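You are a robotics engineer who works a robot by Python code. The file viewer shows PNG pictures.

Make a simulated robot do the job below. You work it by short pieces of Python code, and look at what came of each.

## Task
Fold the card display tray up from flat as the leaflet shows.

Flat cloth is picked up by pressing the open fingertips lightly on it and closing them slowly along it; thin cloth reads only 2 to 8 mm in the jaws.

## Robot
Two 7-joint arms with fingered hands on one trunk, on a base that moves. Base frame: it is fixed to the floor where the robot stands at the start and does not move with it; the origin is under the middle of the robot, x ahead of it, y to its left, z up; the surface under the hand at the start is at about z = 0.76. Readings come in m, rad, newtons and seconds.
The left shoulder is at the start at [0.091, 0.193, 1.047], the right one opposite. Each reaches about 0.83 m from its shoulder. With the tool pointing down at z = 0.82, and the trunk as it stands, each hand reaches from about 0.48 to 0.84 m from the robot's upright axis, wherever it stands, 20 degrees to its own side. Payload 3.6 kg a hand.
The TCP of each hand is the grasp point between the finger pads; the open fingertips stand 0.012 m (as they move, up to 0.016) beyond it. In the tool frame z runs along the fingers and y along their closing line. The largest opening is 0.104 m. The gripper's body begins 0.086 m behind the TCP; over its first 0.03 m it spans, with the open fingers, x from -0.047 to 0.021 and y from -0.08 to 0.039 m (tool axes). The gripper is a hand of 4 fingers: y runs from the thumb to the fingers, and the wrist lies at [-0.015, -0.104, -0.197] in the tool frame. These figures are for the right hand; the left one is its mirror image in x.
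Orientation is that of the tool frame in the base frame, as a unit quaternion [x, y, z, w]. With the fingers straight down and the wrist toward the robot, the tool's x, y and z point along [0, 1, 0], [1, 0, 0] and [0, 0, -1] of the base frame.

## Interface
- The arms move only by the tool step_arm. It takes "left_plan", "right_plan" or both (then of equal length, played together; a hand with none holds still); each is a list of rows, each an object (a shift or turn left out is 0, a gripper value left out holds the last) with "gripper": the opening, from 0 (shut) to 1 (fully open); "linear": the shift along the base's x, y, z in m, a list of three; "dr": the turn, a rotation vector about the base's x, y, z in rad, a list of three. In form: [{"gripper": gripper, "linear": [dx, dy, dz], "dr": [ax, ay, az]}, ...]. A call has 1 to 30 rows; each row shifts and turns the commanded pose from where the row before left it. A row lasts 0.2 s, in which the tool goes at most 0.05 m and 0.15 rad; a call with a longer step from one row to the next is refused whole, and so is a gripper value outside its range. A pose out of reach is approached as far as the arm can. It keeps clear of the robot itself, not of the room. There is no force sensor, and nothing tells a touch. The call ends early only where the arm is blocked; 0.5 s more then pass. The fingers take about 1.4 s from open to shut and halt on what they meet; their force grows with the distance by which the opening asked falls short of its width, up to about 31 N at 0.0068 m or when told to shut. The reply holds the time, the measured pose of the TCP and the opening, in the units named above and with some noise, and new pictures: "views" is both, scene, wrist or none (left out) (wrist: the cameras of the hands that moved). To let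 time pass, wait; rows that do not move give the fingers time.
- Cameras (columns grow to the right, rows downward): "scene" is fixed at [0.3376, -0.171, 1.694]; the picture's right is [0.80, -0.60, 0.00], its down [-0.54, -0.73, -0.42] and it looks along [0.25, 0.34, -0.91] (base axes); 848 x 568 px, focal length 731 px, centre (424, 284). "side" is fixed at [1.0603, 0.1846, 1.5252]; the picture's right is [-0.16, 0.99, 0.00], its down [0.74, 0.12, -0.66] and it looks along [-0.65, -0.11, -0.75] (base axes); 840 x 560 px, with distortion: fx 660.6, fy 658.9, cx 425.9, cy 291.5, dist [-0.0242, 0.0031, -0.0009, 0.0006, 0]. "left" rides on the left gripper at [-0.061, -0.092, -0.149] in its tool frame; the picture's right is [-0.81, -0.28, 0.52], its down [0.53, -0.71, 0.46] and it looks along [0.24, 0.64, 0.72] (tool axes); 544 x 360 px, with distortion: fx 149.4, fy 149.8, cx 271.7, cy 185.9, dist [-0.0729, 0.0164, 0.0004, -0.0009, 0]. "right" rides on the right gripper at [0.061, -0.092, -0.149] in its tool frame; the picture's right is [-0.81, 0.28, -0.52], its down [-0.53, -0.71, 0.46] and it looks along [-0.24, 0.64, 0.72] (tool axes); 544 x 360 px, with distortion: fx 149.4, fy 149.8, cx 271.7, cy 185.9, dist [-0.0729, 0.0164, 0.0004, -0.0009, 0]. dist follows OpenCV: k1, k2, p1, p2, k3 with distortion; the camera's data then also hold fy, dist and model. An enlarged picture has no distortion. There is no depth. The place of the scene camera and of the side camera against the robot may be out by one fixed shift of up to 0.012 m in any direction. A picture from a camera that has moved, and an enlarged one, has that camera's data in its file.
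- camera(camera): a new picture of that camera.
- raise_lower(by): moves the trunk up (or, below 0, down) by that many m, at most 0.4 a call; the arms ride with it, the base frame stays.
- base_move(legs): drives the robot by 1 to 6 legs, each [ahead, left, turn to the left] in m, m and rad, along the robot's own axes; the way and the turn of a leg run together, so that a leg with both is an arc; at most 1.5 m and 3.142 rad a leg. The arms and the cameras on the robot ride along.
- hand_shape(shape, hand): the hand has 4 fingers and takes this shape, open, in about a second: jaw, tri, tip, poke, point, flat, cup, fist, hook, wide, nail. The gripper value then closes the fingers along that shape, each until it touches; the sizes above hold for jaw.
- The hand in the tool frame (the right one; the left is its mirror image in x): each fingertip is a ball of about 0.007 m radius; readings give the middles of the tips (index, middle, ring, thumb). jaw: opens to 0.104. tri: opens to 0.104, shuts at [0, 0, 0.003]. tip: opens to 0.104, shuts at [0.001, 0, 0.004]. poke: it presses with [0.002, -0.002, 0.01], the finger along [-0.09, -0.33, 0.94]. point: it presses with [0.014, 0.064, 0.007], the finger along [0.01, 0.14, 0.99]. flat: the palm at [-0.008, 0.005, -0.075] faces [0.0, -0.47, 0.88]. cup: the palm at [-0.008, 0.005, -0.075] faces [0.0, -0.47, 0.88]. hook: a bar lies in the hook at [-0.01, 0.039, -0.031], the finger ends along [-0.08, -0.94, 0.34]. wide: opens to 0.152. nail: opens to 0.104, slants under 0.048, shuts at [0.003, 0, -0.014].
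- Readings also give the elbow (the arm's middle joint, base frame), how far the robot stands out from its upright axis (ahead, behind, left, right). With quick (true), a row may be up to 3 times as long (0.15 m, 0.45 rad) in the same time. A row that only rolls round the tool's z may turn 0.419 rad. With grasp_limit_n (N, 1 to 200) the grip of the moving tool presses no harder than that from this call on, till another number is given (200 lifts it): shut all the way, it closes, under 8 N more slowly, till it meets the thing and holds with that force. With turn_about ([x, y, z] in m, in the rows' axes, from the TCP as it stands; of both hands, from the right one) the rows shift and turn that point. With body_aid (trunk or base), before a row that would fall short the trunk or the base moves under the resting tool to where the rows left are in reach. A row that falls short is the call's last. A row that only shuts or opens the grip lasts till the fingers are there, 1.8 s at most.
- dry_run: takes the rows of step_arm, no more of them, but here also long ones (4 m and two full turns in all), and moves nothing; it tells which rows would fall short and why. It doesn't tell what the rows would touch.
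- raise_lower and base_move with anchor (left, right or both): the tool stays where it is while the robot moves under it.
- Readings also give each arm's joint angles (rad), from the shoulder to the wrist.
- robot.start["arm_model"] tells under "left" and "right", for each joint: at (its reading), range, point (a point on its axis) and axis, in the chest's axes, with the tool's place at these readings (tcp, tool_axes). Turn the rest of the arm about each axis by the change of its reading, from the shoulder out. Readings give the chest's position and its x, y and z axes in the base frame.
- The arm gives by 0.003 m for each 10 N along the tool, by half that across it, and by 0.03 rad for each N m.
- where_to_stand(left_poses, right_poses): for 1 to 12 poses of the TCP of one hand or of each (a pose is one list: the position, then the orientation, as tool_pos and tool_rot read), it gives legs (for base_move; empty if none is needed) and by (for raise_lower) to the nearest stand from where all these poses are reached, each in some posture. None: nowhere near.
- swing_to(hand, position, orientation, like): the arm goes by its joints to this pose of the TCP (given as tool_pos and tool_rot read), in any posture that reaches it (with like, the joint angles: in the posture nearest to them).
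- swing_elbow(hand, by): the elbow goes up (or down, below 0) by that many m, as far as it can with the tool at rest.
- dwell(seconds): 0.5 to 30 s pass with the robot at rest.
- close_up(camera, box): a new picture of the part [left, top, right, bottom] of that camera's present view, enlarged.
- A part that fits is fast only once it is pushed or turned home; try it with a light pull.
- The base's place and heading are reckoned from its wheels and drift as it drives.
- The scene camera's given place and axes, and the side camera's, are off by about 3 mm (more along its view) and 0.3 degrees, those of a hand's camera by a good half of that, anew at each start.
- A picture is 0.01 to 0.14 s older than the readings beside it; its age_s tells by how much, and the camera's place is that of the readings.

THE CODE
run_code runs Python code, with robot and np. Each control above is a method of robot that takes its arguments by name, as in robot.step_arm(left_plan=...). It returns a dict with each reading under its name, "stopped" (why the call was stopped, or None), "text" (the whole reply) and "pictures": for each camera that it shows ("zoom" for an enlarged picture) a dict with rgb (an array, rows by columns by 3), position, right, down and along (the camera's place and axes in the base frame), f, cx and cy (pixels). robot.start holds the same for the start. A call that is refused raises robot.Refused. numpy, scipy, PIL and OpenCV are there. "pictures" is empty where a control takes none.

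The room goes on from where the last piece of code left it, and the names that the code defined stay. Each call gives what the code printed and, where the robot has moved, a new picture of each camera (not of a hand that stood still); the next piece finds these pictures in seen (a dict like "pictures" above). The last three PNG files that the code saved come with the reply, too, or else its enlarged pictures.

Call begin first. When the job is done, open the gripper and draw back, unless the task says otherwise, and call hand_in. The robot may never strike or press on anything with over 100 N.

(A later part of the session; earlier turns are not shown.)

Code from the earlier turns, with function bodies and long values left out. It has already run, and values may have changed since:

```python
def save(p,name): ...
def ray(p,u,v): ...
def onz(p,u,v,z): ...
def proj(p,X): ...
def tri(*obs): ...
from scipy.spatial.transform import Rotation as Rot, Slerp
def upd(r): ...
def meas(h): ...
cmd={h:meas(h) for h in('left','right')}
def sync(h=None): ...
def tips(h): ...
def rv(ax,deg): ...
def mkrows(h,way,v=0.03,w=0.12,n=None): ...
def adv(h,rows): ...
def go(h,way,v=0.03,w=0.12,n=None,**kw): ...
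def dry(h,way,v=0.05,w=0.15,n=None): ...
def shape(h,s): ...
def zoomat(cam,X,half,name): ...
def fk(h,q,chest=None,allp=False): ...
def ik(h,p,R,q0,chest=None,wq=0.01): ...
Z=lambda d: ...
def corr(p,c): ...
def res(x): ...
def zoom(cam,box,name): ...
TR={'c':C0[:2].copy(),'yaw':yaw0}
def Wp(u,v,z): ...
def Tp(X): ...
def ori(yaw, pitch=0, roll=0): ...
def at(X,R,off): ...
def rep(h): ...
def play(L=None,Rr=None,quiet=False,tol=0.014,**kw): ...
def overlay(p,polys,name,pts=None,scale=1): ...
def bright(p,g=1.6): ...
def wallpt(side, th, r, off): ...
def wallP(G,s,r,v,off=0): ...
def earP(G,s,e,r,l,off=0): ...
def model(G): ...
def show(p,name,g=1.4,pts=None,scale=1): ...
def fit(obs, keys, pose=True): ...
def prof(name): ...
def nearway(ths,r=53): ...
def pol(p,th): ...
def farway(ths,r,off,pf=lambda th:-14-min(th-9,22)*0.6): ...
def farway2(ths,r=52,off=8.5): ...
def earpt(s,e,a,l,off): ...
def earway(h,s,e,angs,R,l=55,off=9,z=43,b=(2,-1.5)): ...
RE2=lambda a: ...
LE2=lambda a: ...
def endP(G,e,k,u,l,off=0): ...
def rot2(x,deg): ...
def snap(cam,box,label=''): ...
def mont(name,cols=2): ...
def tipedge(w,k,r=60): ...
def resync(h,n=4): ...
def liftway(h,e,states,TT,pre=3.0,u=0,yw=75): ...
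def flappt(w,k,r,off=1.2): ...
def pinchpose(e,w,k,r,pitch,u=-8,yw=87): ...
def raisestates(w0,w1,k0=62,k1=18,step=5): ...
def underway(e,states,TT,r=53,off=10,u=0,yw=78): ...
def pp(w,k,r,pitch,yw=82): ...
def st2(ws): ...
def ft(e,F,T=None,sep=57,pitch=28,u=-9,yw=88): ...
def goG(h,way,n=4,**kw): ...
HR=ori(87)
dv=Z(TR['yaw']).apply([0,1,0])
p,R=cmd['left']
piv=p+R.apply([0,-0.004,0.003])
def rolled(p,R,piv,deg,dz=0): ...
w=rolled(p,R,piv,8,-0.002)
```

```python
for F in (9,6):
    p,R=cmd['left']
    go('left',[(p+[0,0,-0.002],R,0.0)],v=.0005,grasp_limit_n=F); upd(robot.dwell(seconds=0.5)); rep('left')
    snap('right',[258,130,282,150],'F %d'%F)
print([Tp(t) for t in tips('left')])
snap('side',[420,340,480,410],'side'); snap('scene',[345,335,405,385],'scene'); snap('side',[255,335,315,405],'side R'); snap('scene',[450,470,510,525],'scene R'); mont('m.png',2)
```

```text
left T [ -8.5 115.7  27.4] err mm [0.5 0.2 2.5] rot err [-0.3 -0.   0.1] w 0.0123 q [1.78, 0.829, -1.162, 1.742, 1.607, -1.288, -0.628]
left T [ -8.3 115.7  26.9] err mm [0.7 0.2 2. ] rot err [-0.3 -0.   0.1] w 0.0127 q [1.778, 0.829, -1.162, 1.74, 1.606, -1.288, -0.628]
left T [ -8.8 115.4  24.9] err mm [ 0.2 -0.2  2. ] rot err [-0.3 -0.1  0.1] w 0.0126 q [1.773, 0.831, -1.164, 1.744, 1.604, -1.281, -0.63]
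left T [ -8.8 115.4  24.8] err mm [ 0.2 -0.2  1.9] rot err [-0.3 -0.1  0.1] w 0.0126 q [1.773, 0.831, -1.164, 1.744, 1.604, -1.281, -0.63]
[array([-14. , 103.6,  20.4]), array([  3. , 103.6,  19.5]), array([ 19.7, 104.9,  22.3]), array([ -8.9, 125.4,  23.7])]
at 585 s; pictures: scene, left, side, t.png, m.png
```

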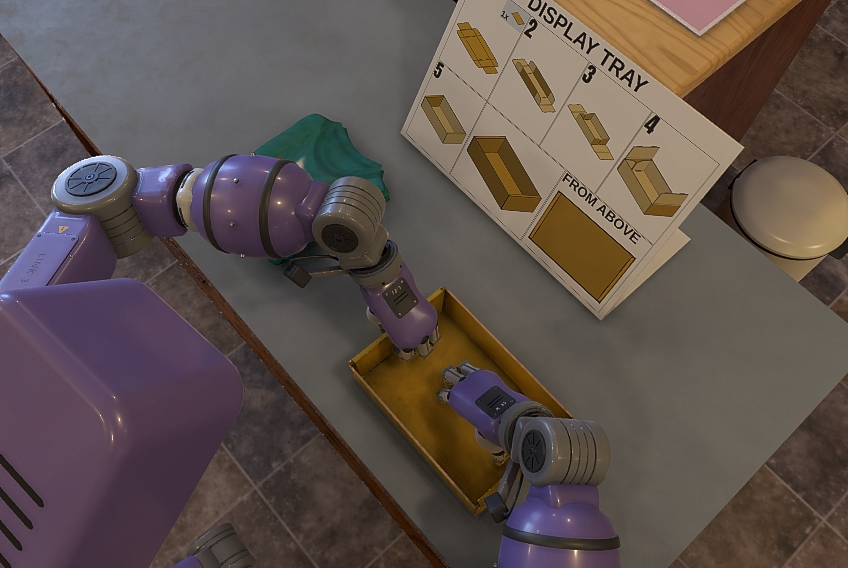

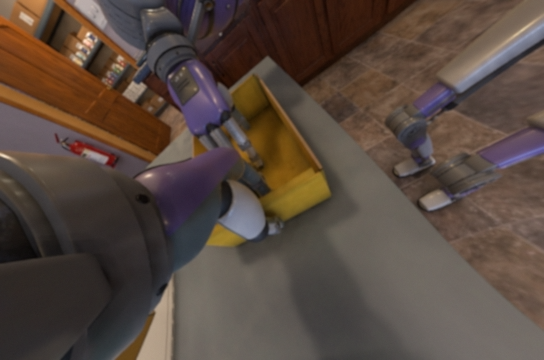

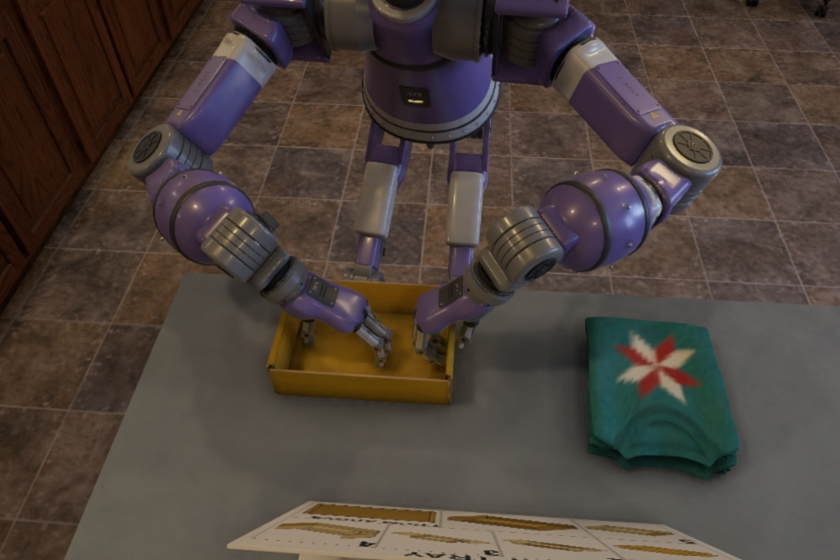

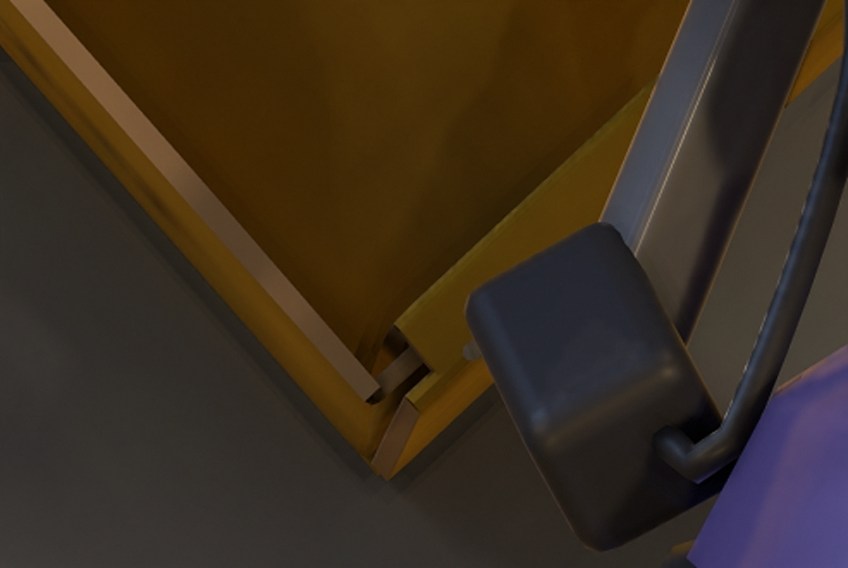

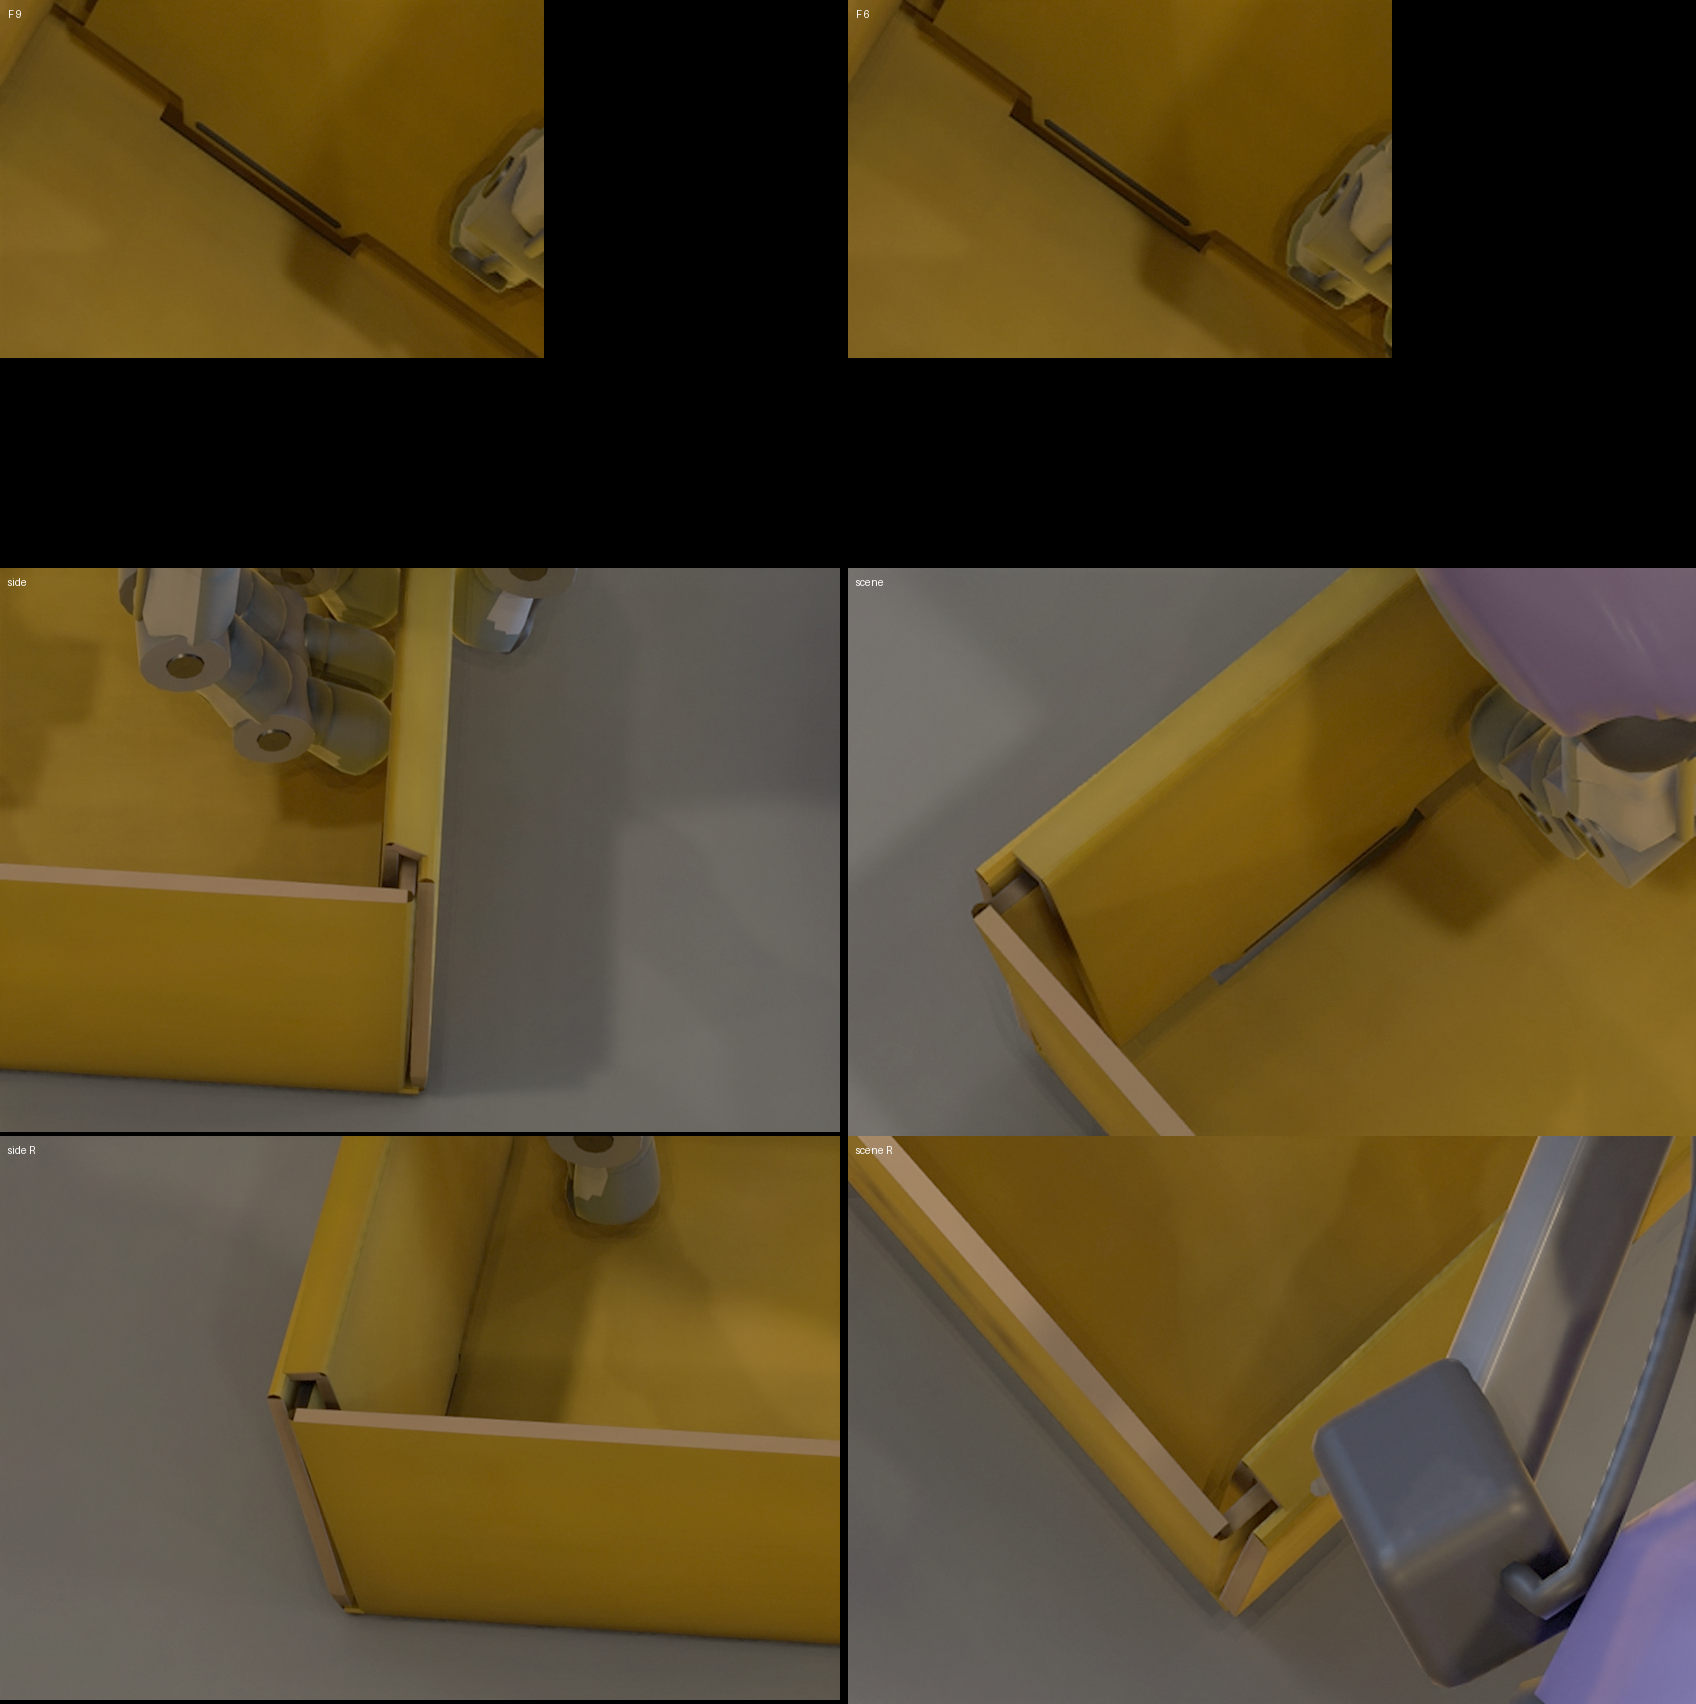

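```python
for F in (4,2.5):
    p,R=cmd['left']
    go('left',[(p+[0,0,-0.0015],R,0.0)],v=.0003,grasp_limit_n=F); upd(robot.dwell(seconds=0.5)); rep('left')
    snap('right',[258,130,282,150],'F %.1f'%F)
print([Tp(t) for t in tips('left')])
snap('side',[420,340,480,410],'side'); snap('scene',[345,335,405,385],'scene'); mont('m.png',2)
```

```text
left T [ -9.1 116.4  21.4] err mm [-0.1  0.8 -0. ] rot err [-0.2  0.1  0.2] w 0.0116 q [1.77, 0.829, -1.166, 1.738, 1.602, -1.279, -0.632]
left T [ -8.7 116.5  20.9] err mm [ 0.3  0.9 -0.5] rot err [-0.2  0.1  0.2] w 0.0113 q [1.77, 0.827, -1.168, 1.737, 1.602, -1.279, -0.634]
left T [ -8.6 116.5  18.8] err mm [ 0.4  0.9 -1.1] rot err [-0.2  0.2  0.1] w 0.012 q [1.766, 0.827, -1.168, 1.737, 1.6, -1.278, -0.634]
left T [ -8.5 116.4  18.8] err mm [ 0.5  0.9 -1.1] rot err [-0.2  0.1  0.1] w 0.012 q [1.766, 0.827, -1.168, 1.737, 1.599, -1.278, -0.635]
[array([-14.2, 104.2,  13.2]), array([  3.3, 104.7,  13.4]), array([ 19.8, 104.3,  16.5]), array([ -8.7, 126.9,  18.2])]
at 589 s; pictures: scene, left, side, t.png, m.png
```

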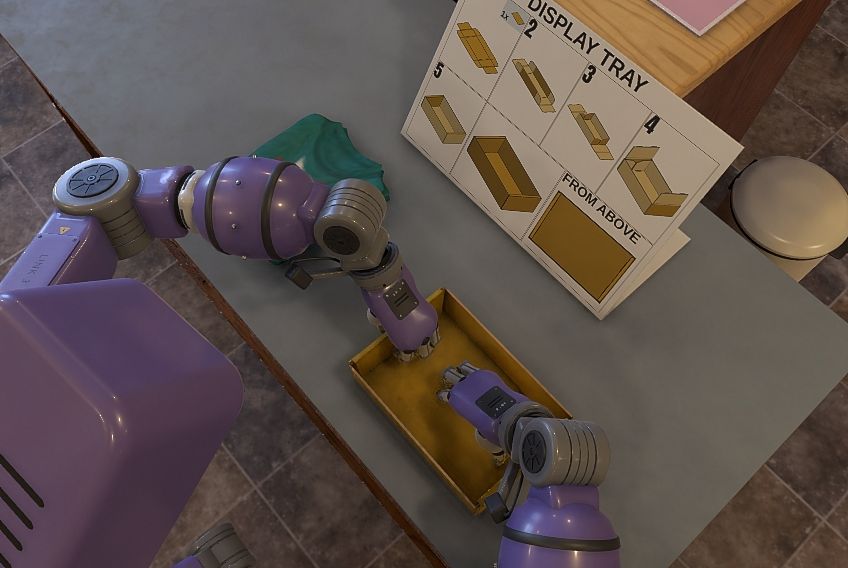

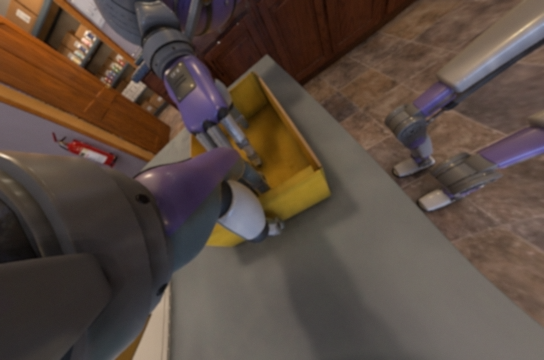

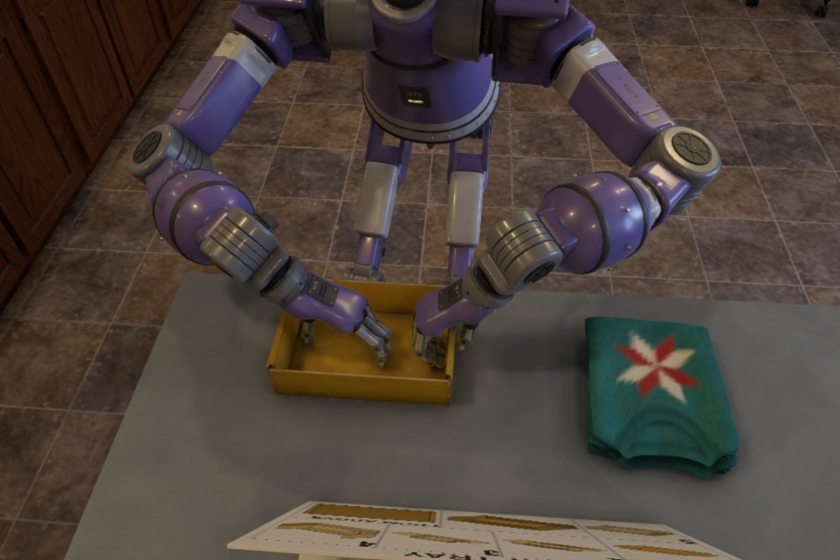

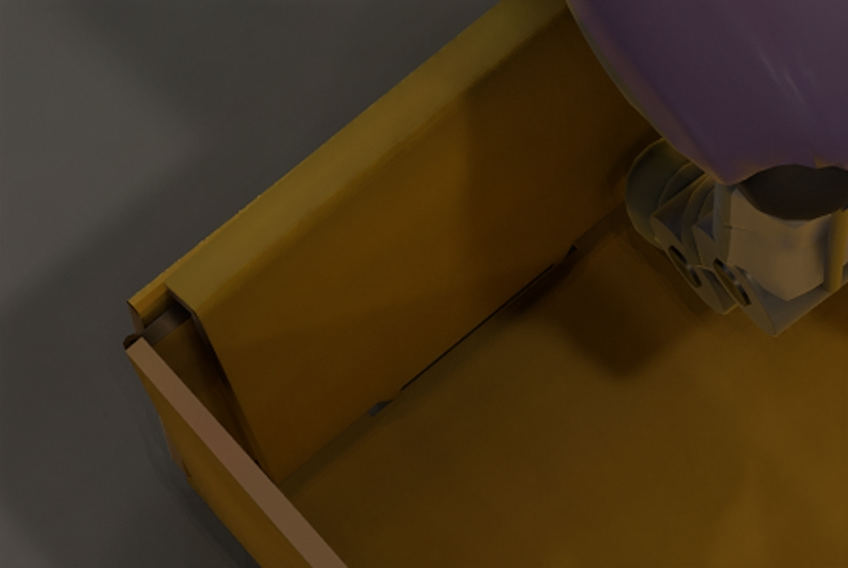

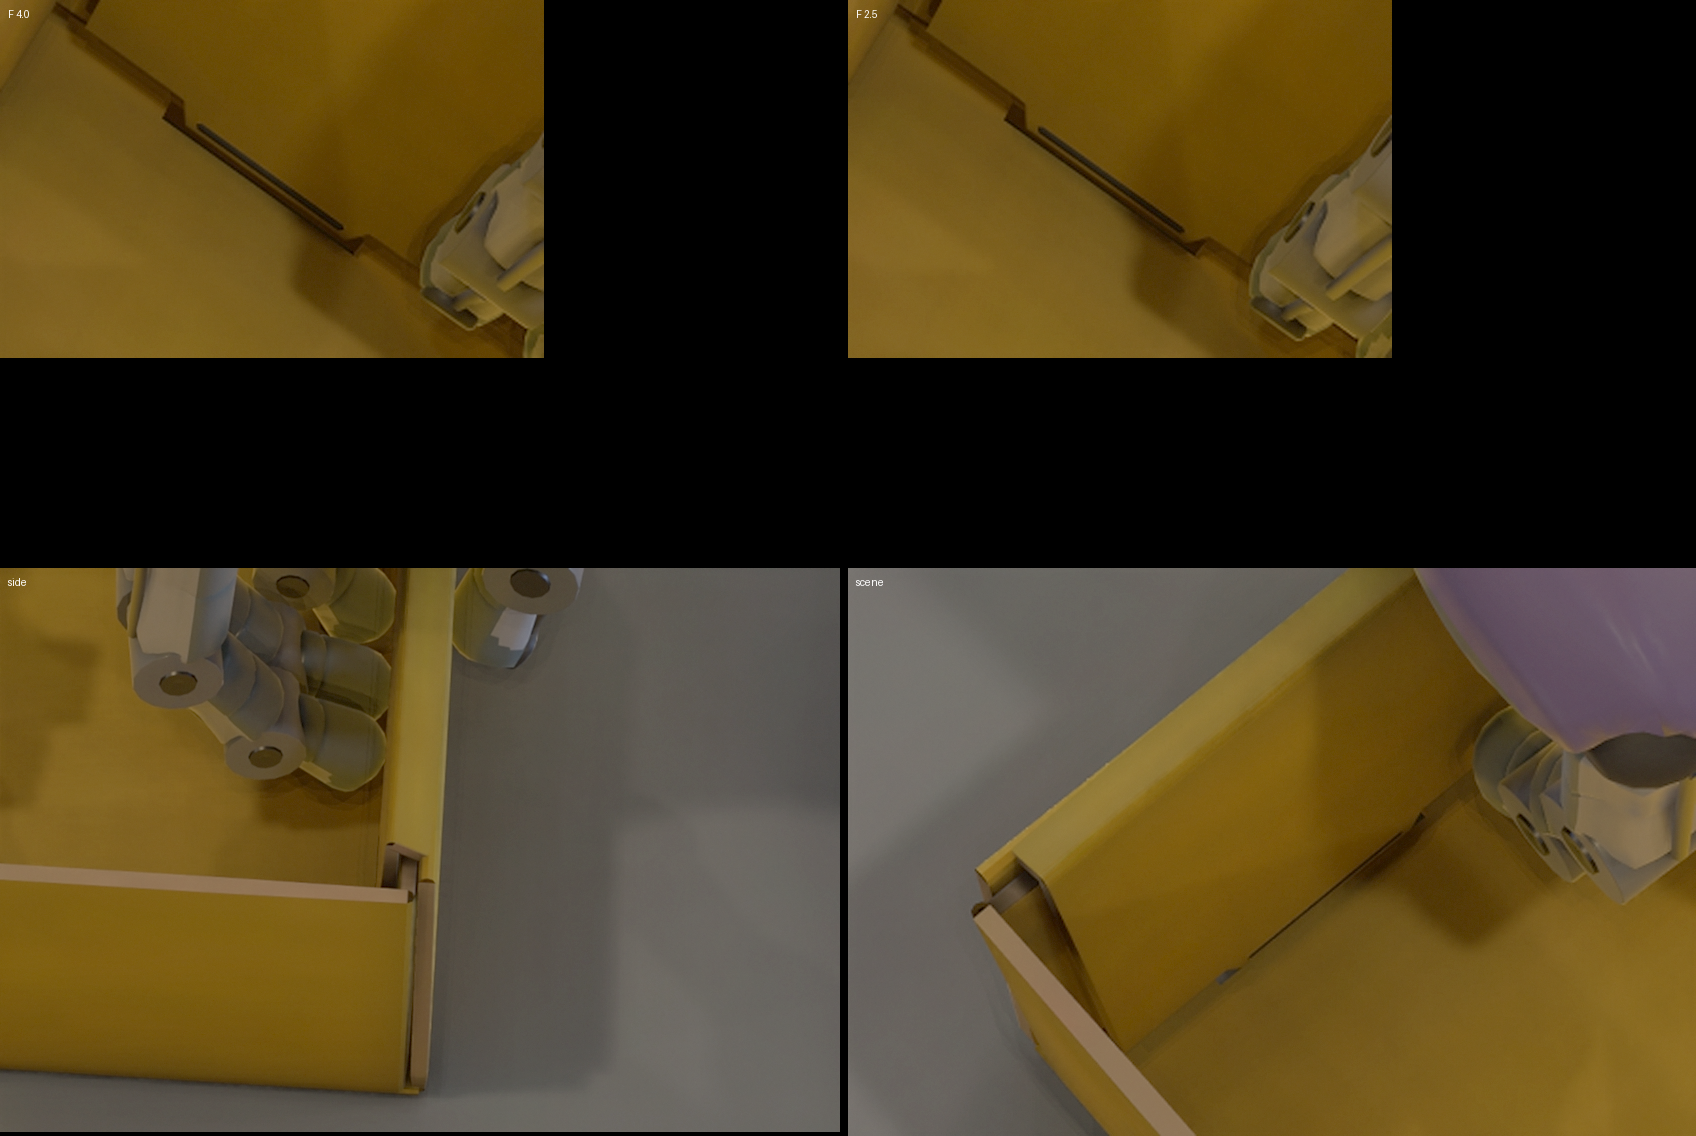

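```python
p,R=cmd['left']
goG('left',[(p,R,0.17)],grasp_limit_n=13); upd(robot.dwell(seconds=0.5))
w=ft(1,(99,25),(131,23),u=-24,yw=89)
print(dry('left',[w[:2]],n=1))
go('left',[w[:2]],v=.003,w=.04); upd(robot.dwell(seconds=0.5)); rep('left')
snap('right',[258,130,282,150],'open')
p,R=cmd['left']
goG('left',[(p,R,0.0)],grasp_limit_n=7); upd(robot.dwell(seconds=1.5)); rep('left'); print([Tp(t) for t in tips('left')])
snap('right',[258,130,282,150],'F7')
snap('side',[420,340,480,410],'side'); snap('scene',[345,335,405,385],'scene'); mont('m.png',2)
```

```text
left T [ -8.2 116.1  18.9] err mm [ 0.8  0.5 -1. ] rot err [-0.2  0.1  0.1] w 0.018 q [1.766, 0.827, -1.168, 1.737, 1.599, -1.278, -0.634]
every row is in reach
left fingertips at the last pose, as now bent (base frame): [[0.493, 0.113, 0.785], [0.512, 0.115, 0.785], [0.528, 0.117, 0.789], [0.497, 0.144, 0.785]]
left T [-24.2 115.2  26.6] err mm [-0.2 -0.1 -0.9] rot err [ 0. -0.  0.] w 0.0181 q [1.672, 0.935, -1.098, 1.796, 1.763, -1.138, -0.77]
left T [-24.3 115.5  26.2] err mm [-0.3  0.3 -1.3] rot err [-0.3  0.1  0. ] w 0.0176 q [1.67, 0.937, -1.096, 1.794, 1.766, -1.136, -0.773]
left T [-24.  115.6  26.4] err mm [-0.   0.4 -1.1] rot err [-0.3  0.2  0. ] w 0.0099 q [1.67, 0.937, -1.096, 1.792, 1.766, -1.138, -0.775]
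left T [-24.1 115.5  26.3] err mm [-0.1  0.2 -1.2] rot err [-0.3  0.2  0. ] w 0.0102 q [1.67, 0.935, -1.096, 1.792, 1.766, -1.138, -0.775]
[array([-30.8, 105.6,  22.7]), array([-12.9, 105. ,  23.7]), array([  4.4, 101. ,  28.9]), array([-24.3, 126.4,  23.9])]
at 596 s; pictures: scene, left, side, t.png, m.png
```

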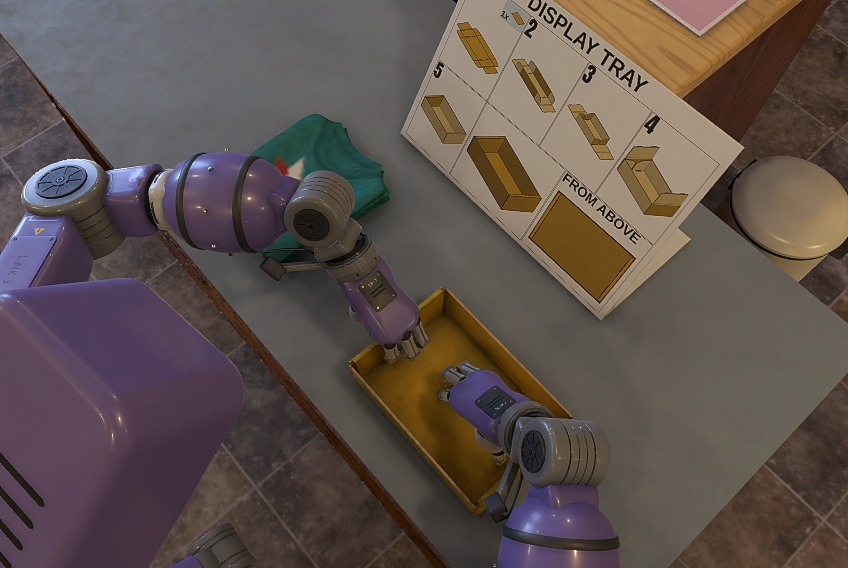

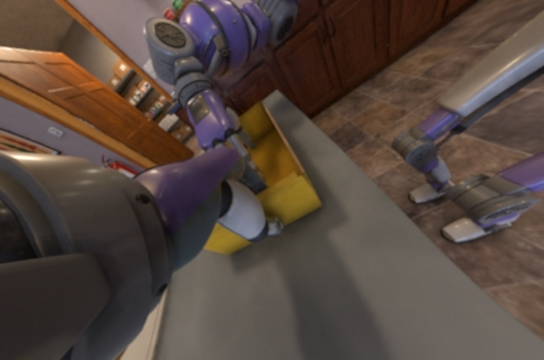

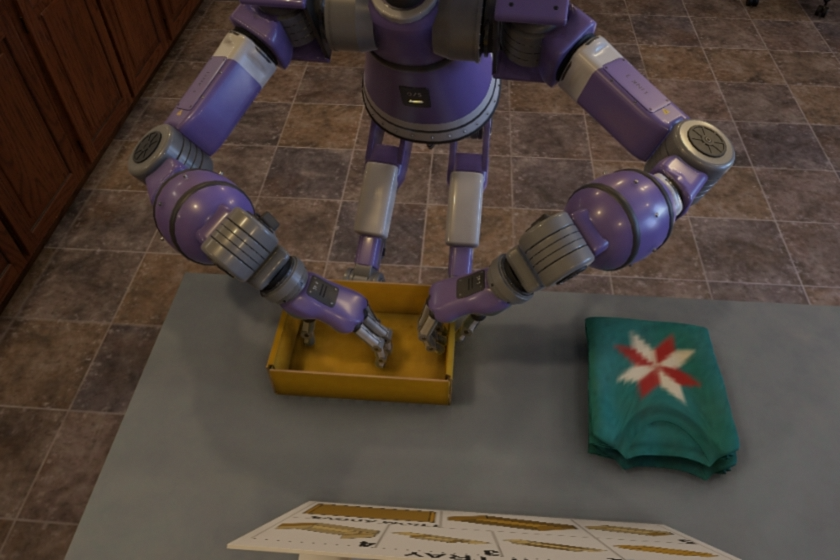

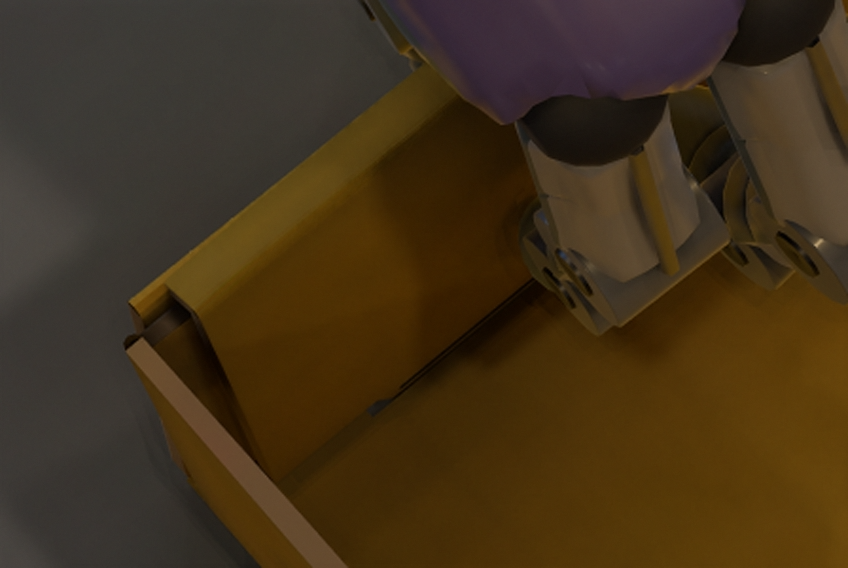

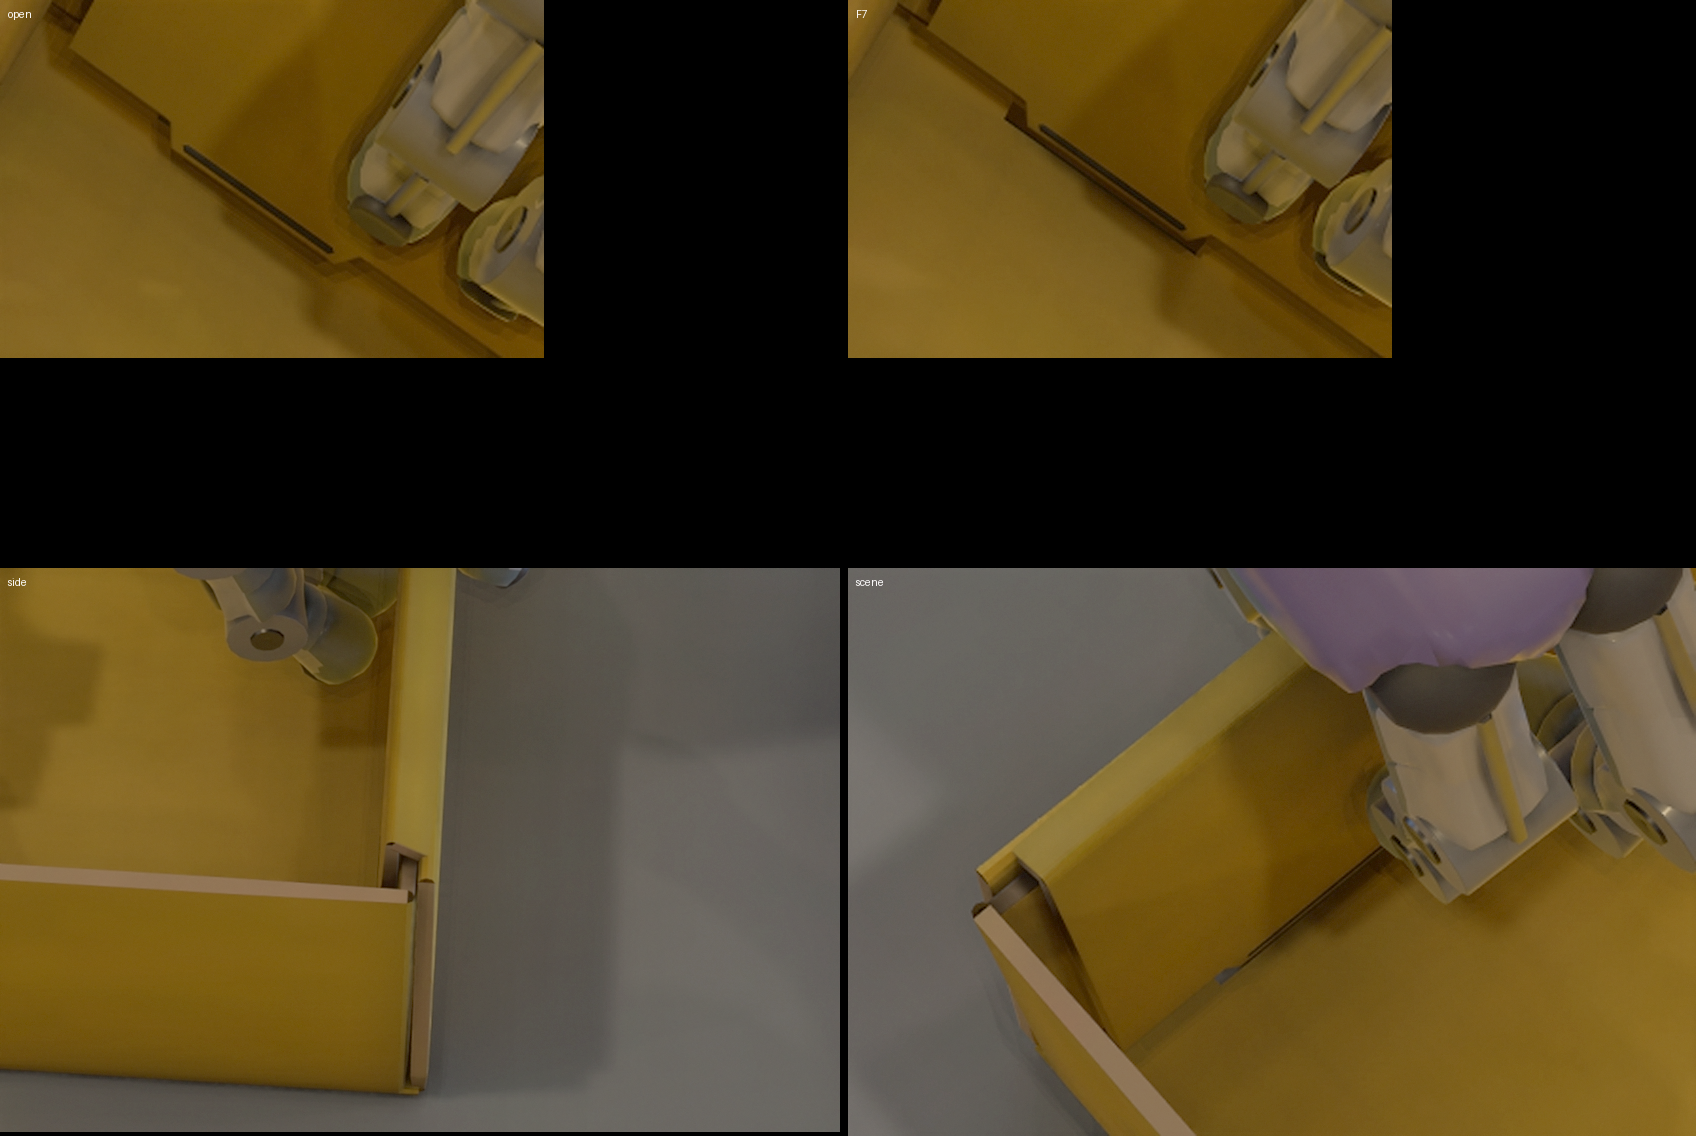

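```python
go('right',[(Wp(-8,-34.7,30),HR)],v=.005); go('right',[(Wp(-8,-34.7,130),HR)],v=.02); rep('left')
shape('right','point'); resync('right'); rep('right'); print([Tp(t) for t in tips('right')])
PT=np.array([0.014,0.064,0.007])
RP=ori(85,0)
wa=at(Wp(55,60,130),RP,PT); wb=at(Wp(55,113,100),RP,PT); wc=at(Wp(55,113,62),RP,PT)
print(dry('right',[wa,wb,wc],n=1))
```

```text
right T [ -6.8 -35.2  28.8] err mm [ 1.2 -0.5 -1.2] rot err [ 0.1 -0.1 -0.1] w 0.0954 q [1.665, 0.494, -0.977, 1.58, 1.515, -1.37, -0.714]
right T [ -6.8 -33.4 128.5] err mm [ 1.2  1.3 -1.5] rot err [ 0.1 -0.1 -0.2] w 0.0954 q [1.845, 0.473, -0.92, 1.587, 1.62, -1.51, -0.593]
left T [-22.8 115.1  25.9] err mm [ 1.2 -0.1 -1.6] rot err [-0.3  0.2  0. ] w 0.0108 q [1.669, 0.935, -1.098, 1.791, 1.766, -1.136, -0.777]
right point [[0.0139, 0.0632, -0.0007], [-0.0101, -0.0069, -0.0546], [-0.0256, -0.0103, -0.0596], [0.0182, 0.0335, -0.0267]] 0.0961
resync right [[1.3, 1.2, -1.7], [1.3, 1.2, -1.7], [1.3, 1.2, -1.7], [1.3, 1.2, -1.7]]
right T [ -6.7 -33.5 128.3] err mm [0. 0. 0.] rot err [-0. -0.  0.] w 0.0961 q [1.843, 0.473, -0.922, 1.587, 1.62, -1.51, -0.595]
[array([-17.1,  30.3, 129.1]), array([  2.4, -41.8, 185.8]), array([ 17.7, -44.8, 190.5]), array([-23.1,  -1.2, 155.3])]
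every row is in reach
right fingertips at the last pose, as now bent (base frame): [[0.576, 0.133, 0.83], [0.6, 0.063, 0.887], [0.615, 0.06, 0.893], [0.572, 0.101, 0.857]]
at 603 s; pictures: scene, right, side
```

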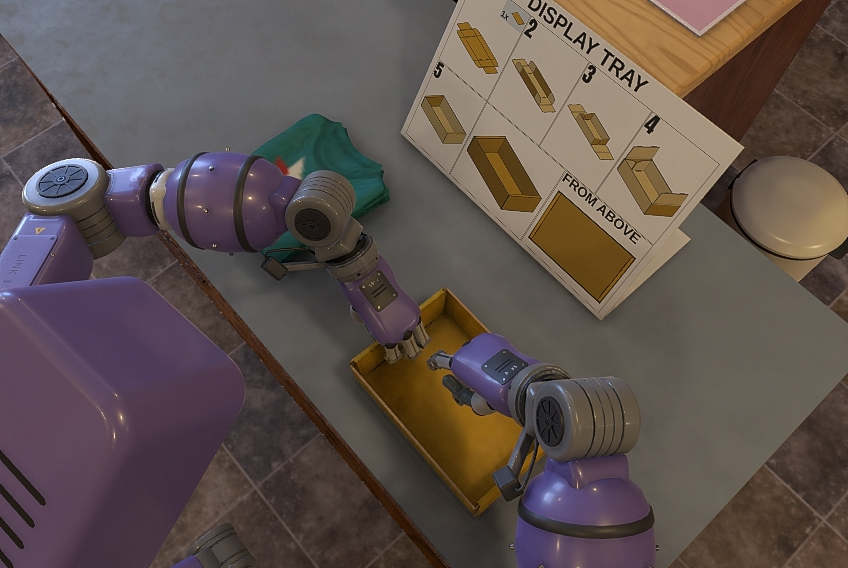

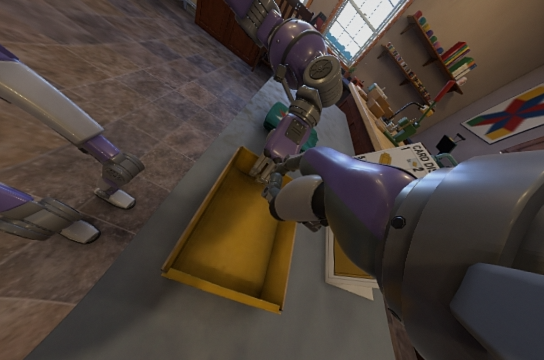

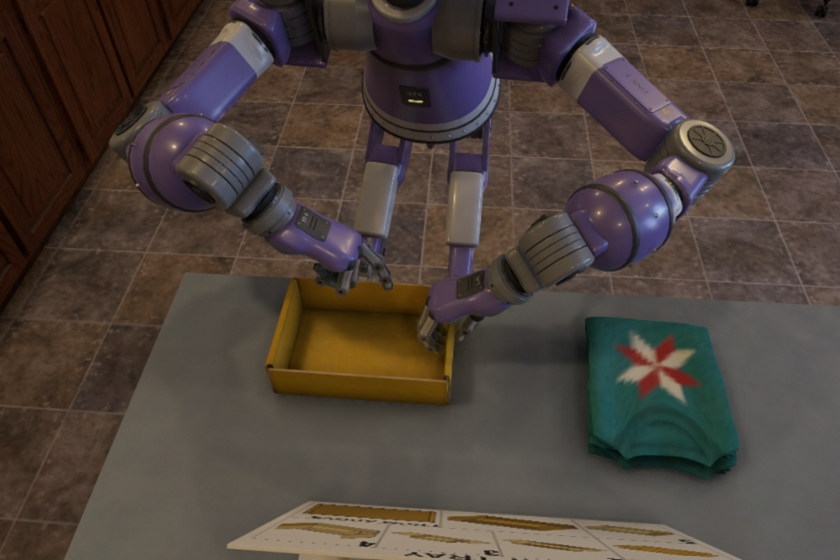

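```python
go('right',[at(Wp(57,30,125),RP,PT),at(Wp(57,112,100),RP,PT),at(Wp(57,112,78),RP,PT)],v=.012); resync('right'); rep('right'); rep('left'); print([Tp(t) for t in tips('right')])
snap('side',[410,320,490,410],'side'); snap('scene',[400,270,480,340],'scene');snap('scene',[345,335,405,385],'scene'); mont('m.png',2)
```

```text
right T [63.7 45.1 83.9] err mm [-1.7 -2.  -1.1] rot err [ 0.  -0.1 -0.1] w 0.0961 q [1.894, 0.159, -1.011, 1.121, 1.503, -1.398, -0.747]
resync right [[-1.7, -2.0, -1.1], [-1.7, -2.1, -1.0], [-1.7, -2.0, -1.0], [-1.7, -2.0, -1.0]]
right T [63.7 45.1 84. ] err mm [0. 0. 0.] rot err [ 0.  0. -0.] w 0.0961 q [1.894, 0.159, -1.011, 1.121, 1.504, -1.398, -0.747]
left T [-22.9 115.1  26. ] err mm [ 1.1 -0.1 -1.5] rot err [-0.3  0.2  0. ] w 0.0082 q [1.669, 0.934, -1.098, 1.789, 1.766, -1.136, -0.777]
[array([ 55.3, 109.2,  84.7]), array([ 72.6,  36.6, 141.5]), array([ 87.7,  33.1, 146.3]), array([ 48.3,  77.9, 111. ])]
at 609 s; pictures: scene, right, side, t.png, m.png
```

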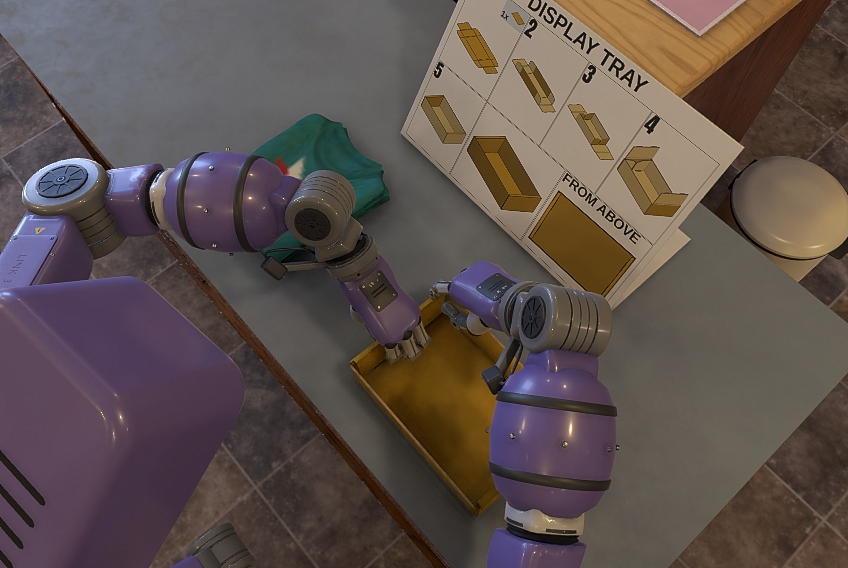

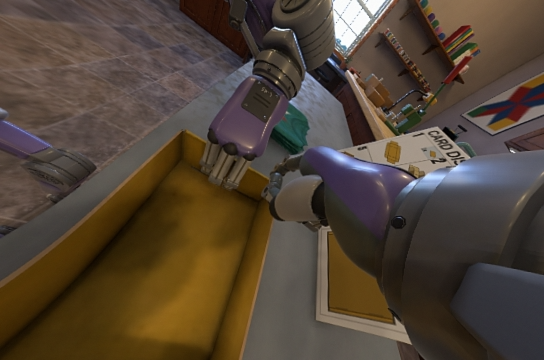

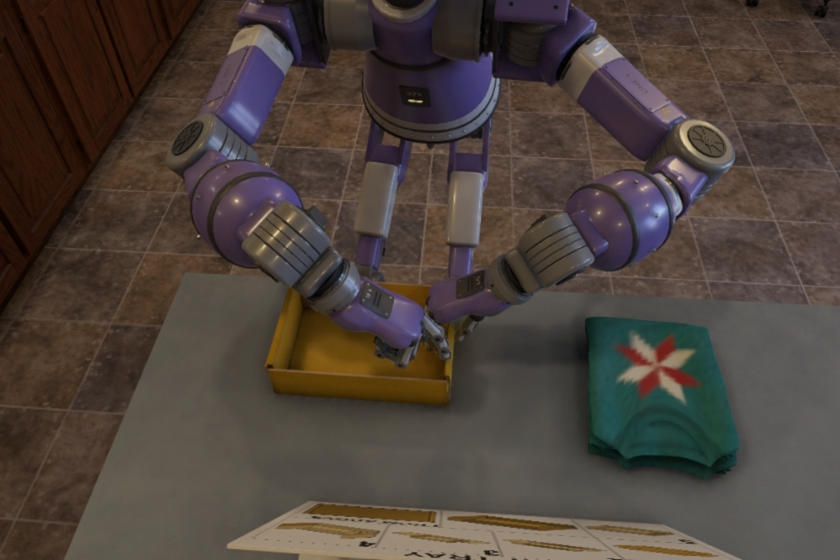

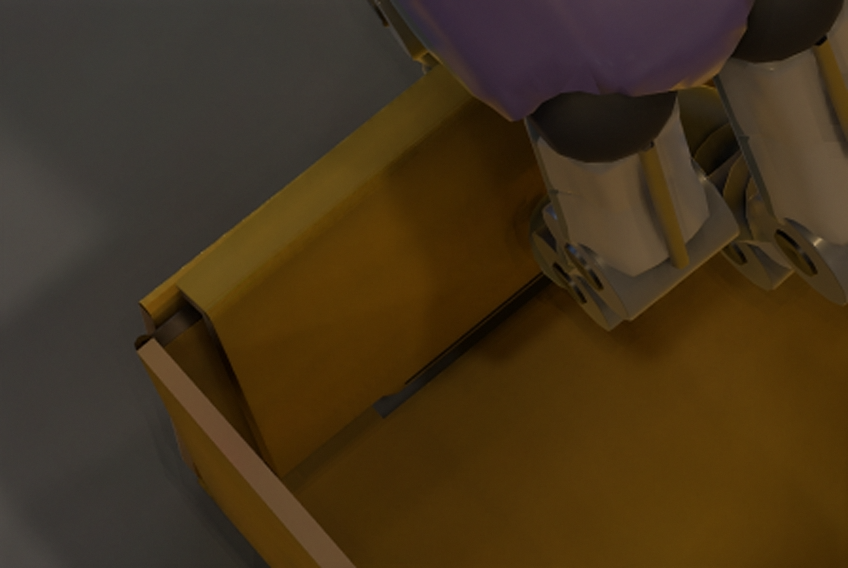

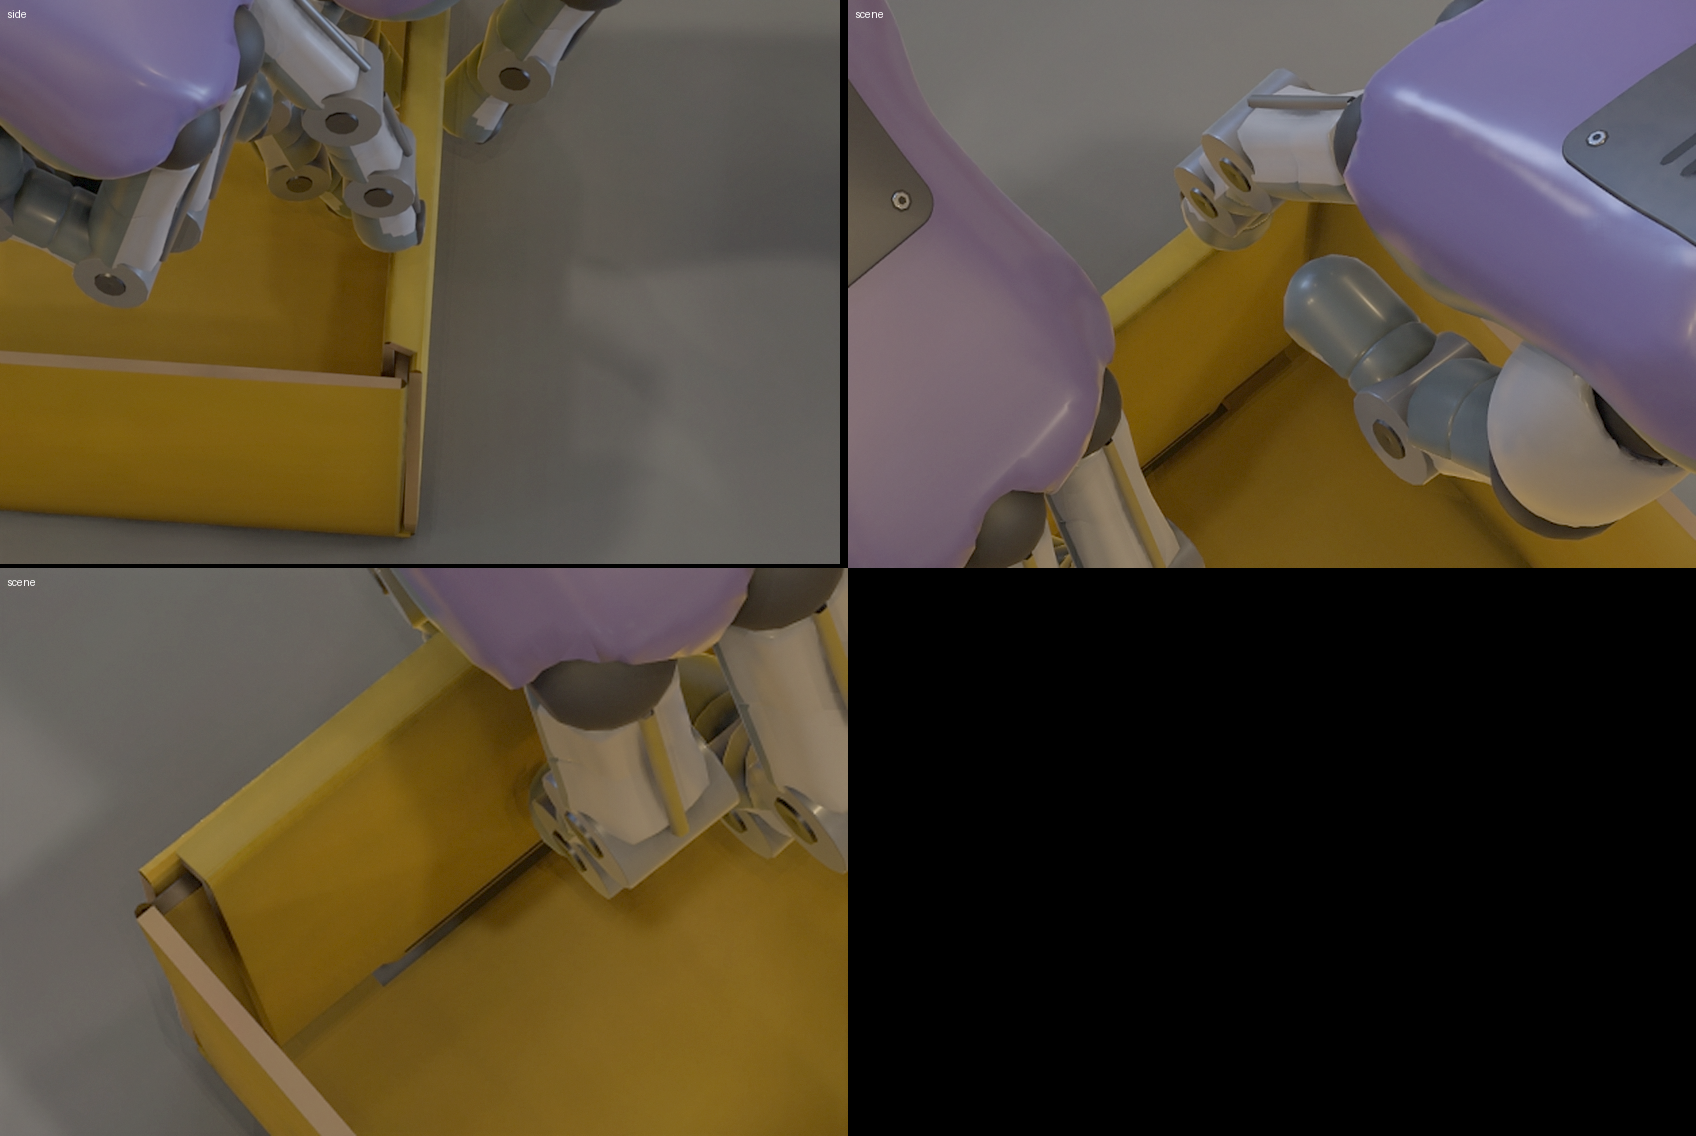

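```python
dv=Z(TR['yaw']).apply([0,1,0])
p,R=cmd['right']
go('right',[(p+dv*0.002+[0,0,-0.006],R)],v=.002)
p,R=cmd['left']
goG('left',[(p,R,0.0)],grasp_limit_n=3.5); upd(robot.dwell(seconds=1.0)); rep('left'); rep('right'); print([Tp(t) for t in tips('right')])
snap('side',[420,340,480,410],'side'); snap('scene',[405,285,455,335],'scene');snap('scene',[345,335,405,385],'scene'); snap('right',[170,140,220,190],'right'); mont('m.png',2)
```

```text
right T [64.  47.  79.4] err mm [0.3 0.  1.4] rot err [ 0.  0. -0.] w 0.0961 q [1.885, 0.154, -1.014, 1.114, 1.497, -1.389, -0.754]
left T [-23.9 114.6  25.5] err mm [ 0.1 -0.6 -2. ] rot err [-0.3  0.2  0. ] w 0.0086 q [1.669, 0.935, -1.098, 1.794, 1.765, -1.136, -0.773]
left T [-24.  114.5  25.5] err mm [-0.  -0.7 -2. ] rot err [-0.3  0.2  0. ] w 0.0086 q [1.669, 0.935, -1.098, 1.794, 1.765, -1.136, -0.773]
right T [64.1 47.2 79.4] err mm [0.4 0.2 1.4] rot err [ 0.  0. -0.] w 0.0961 q [1.885, 0.154, -1.014, 1.114, 1.497, -1.389, -0.754]
[array([ 55.7, 111.4,  80.1]), array([ 73. ,  38.7, 136.9]), array([ 88.1,  35.3, 141.7]), array([ 48.7,  80.1, 106.4])]
at 613 s; pictures: scene, right, side, t.png, m.png
```

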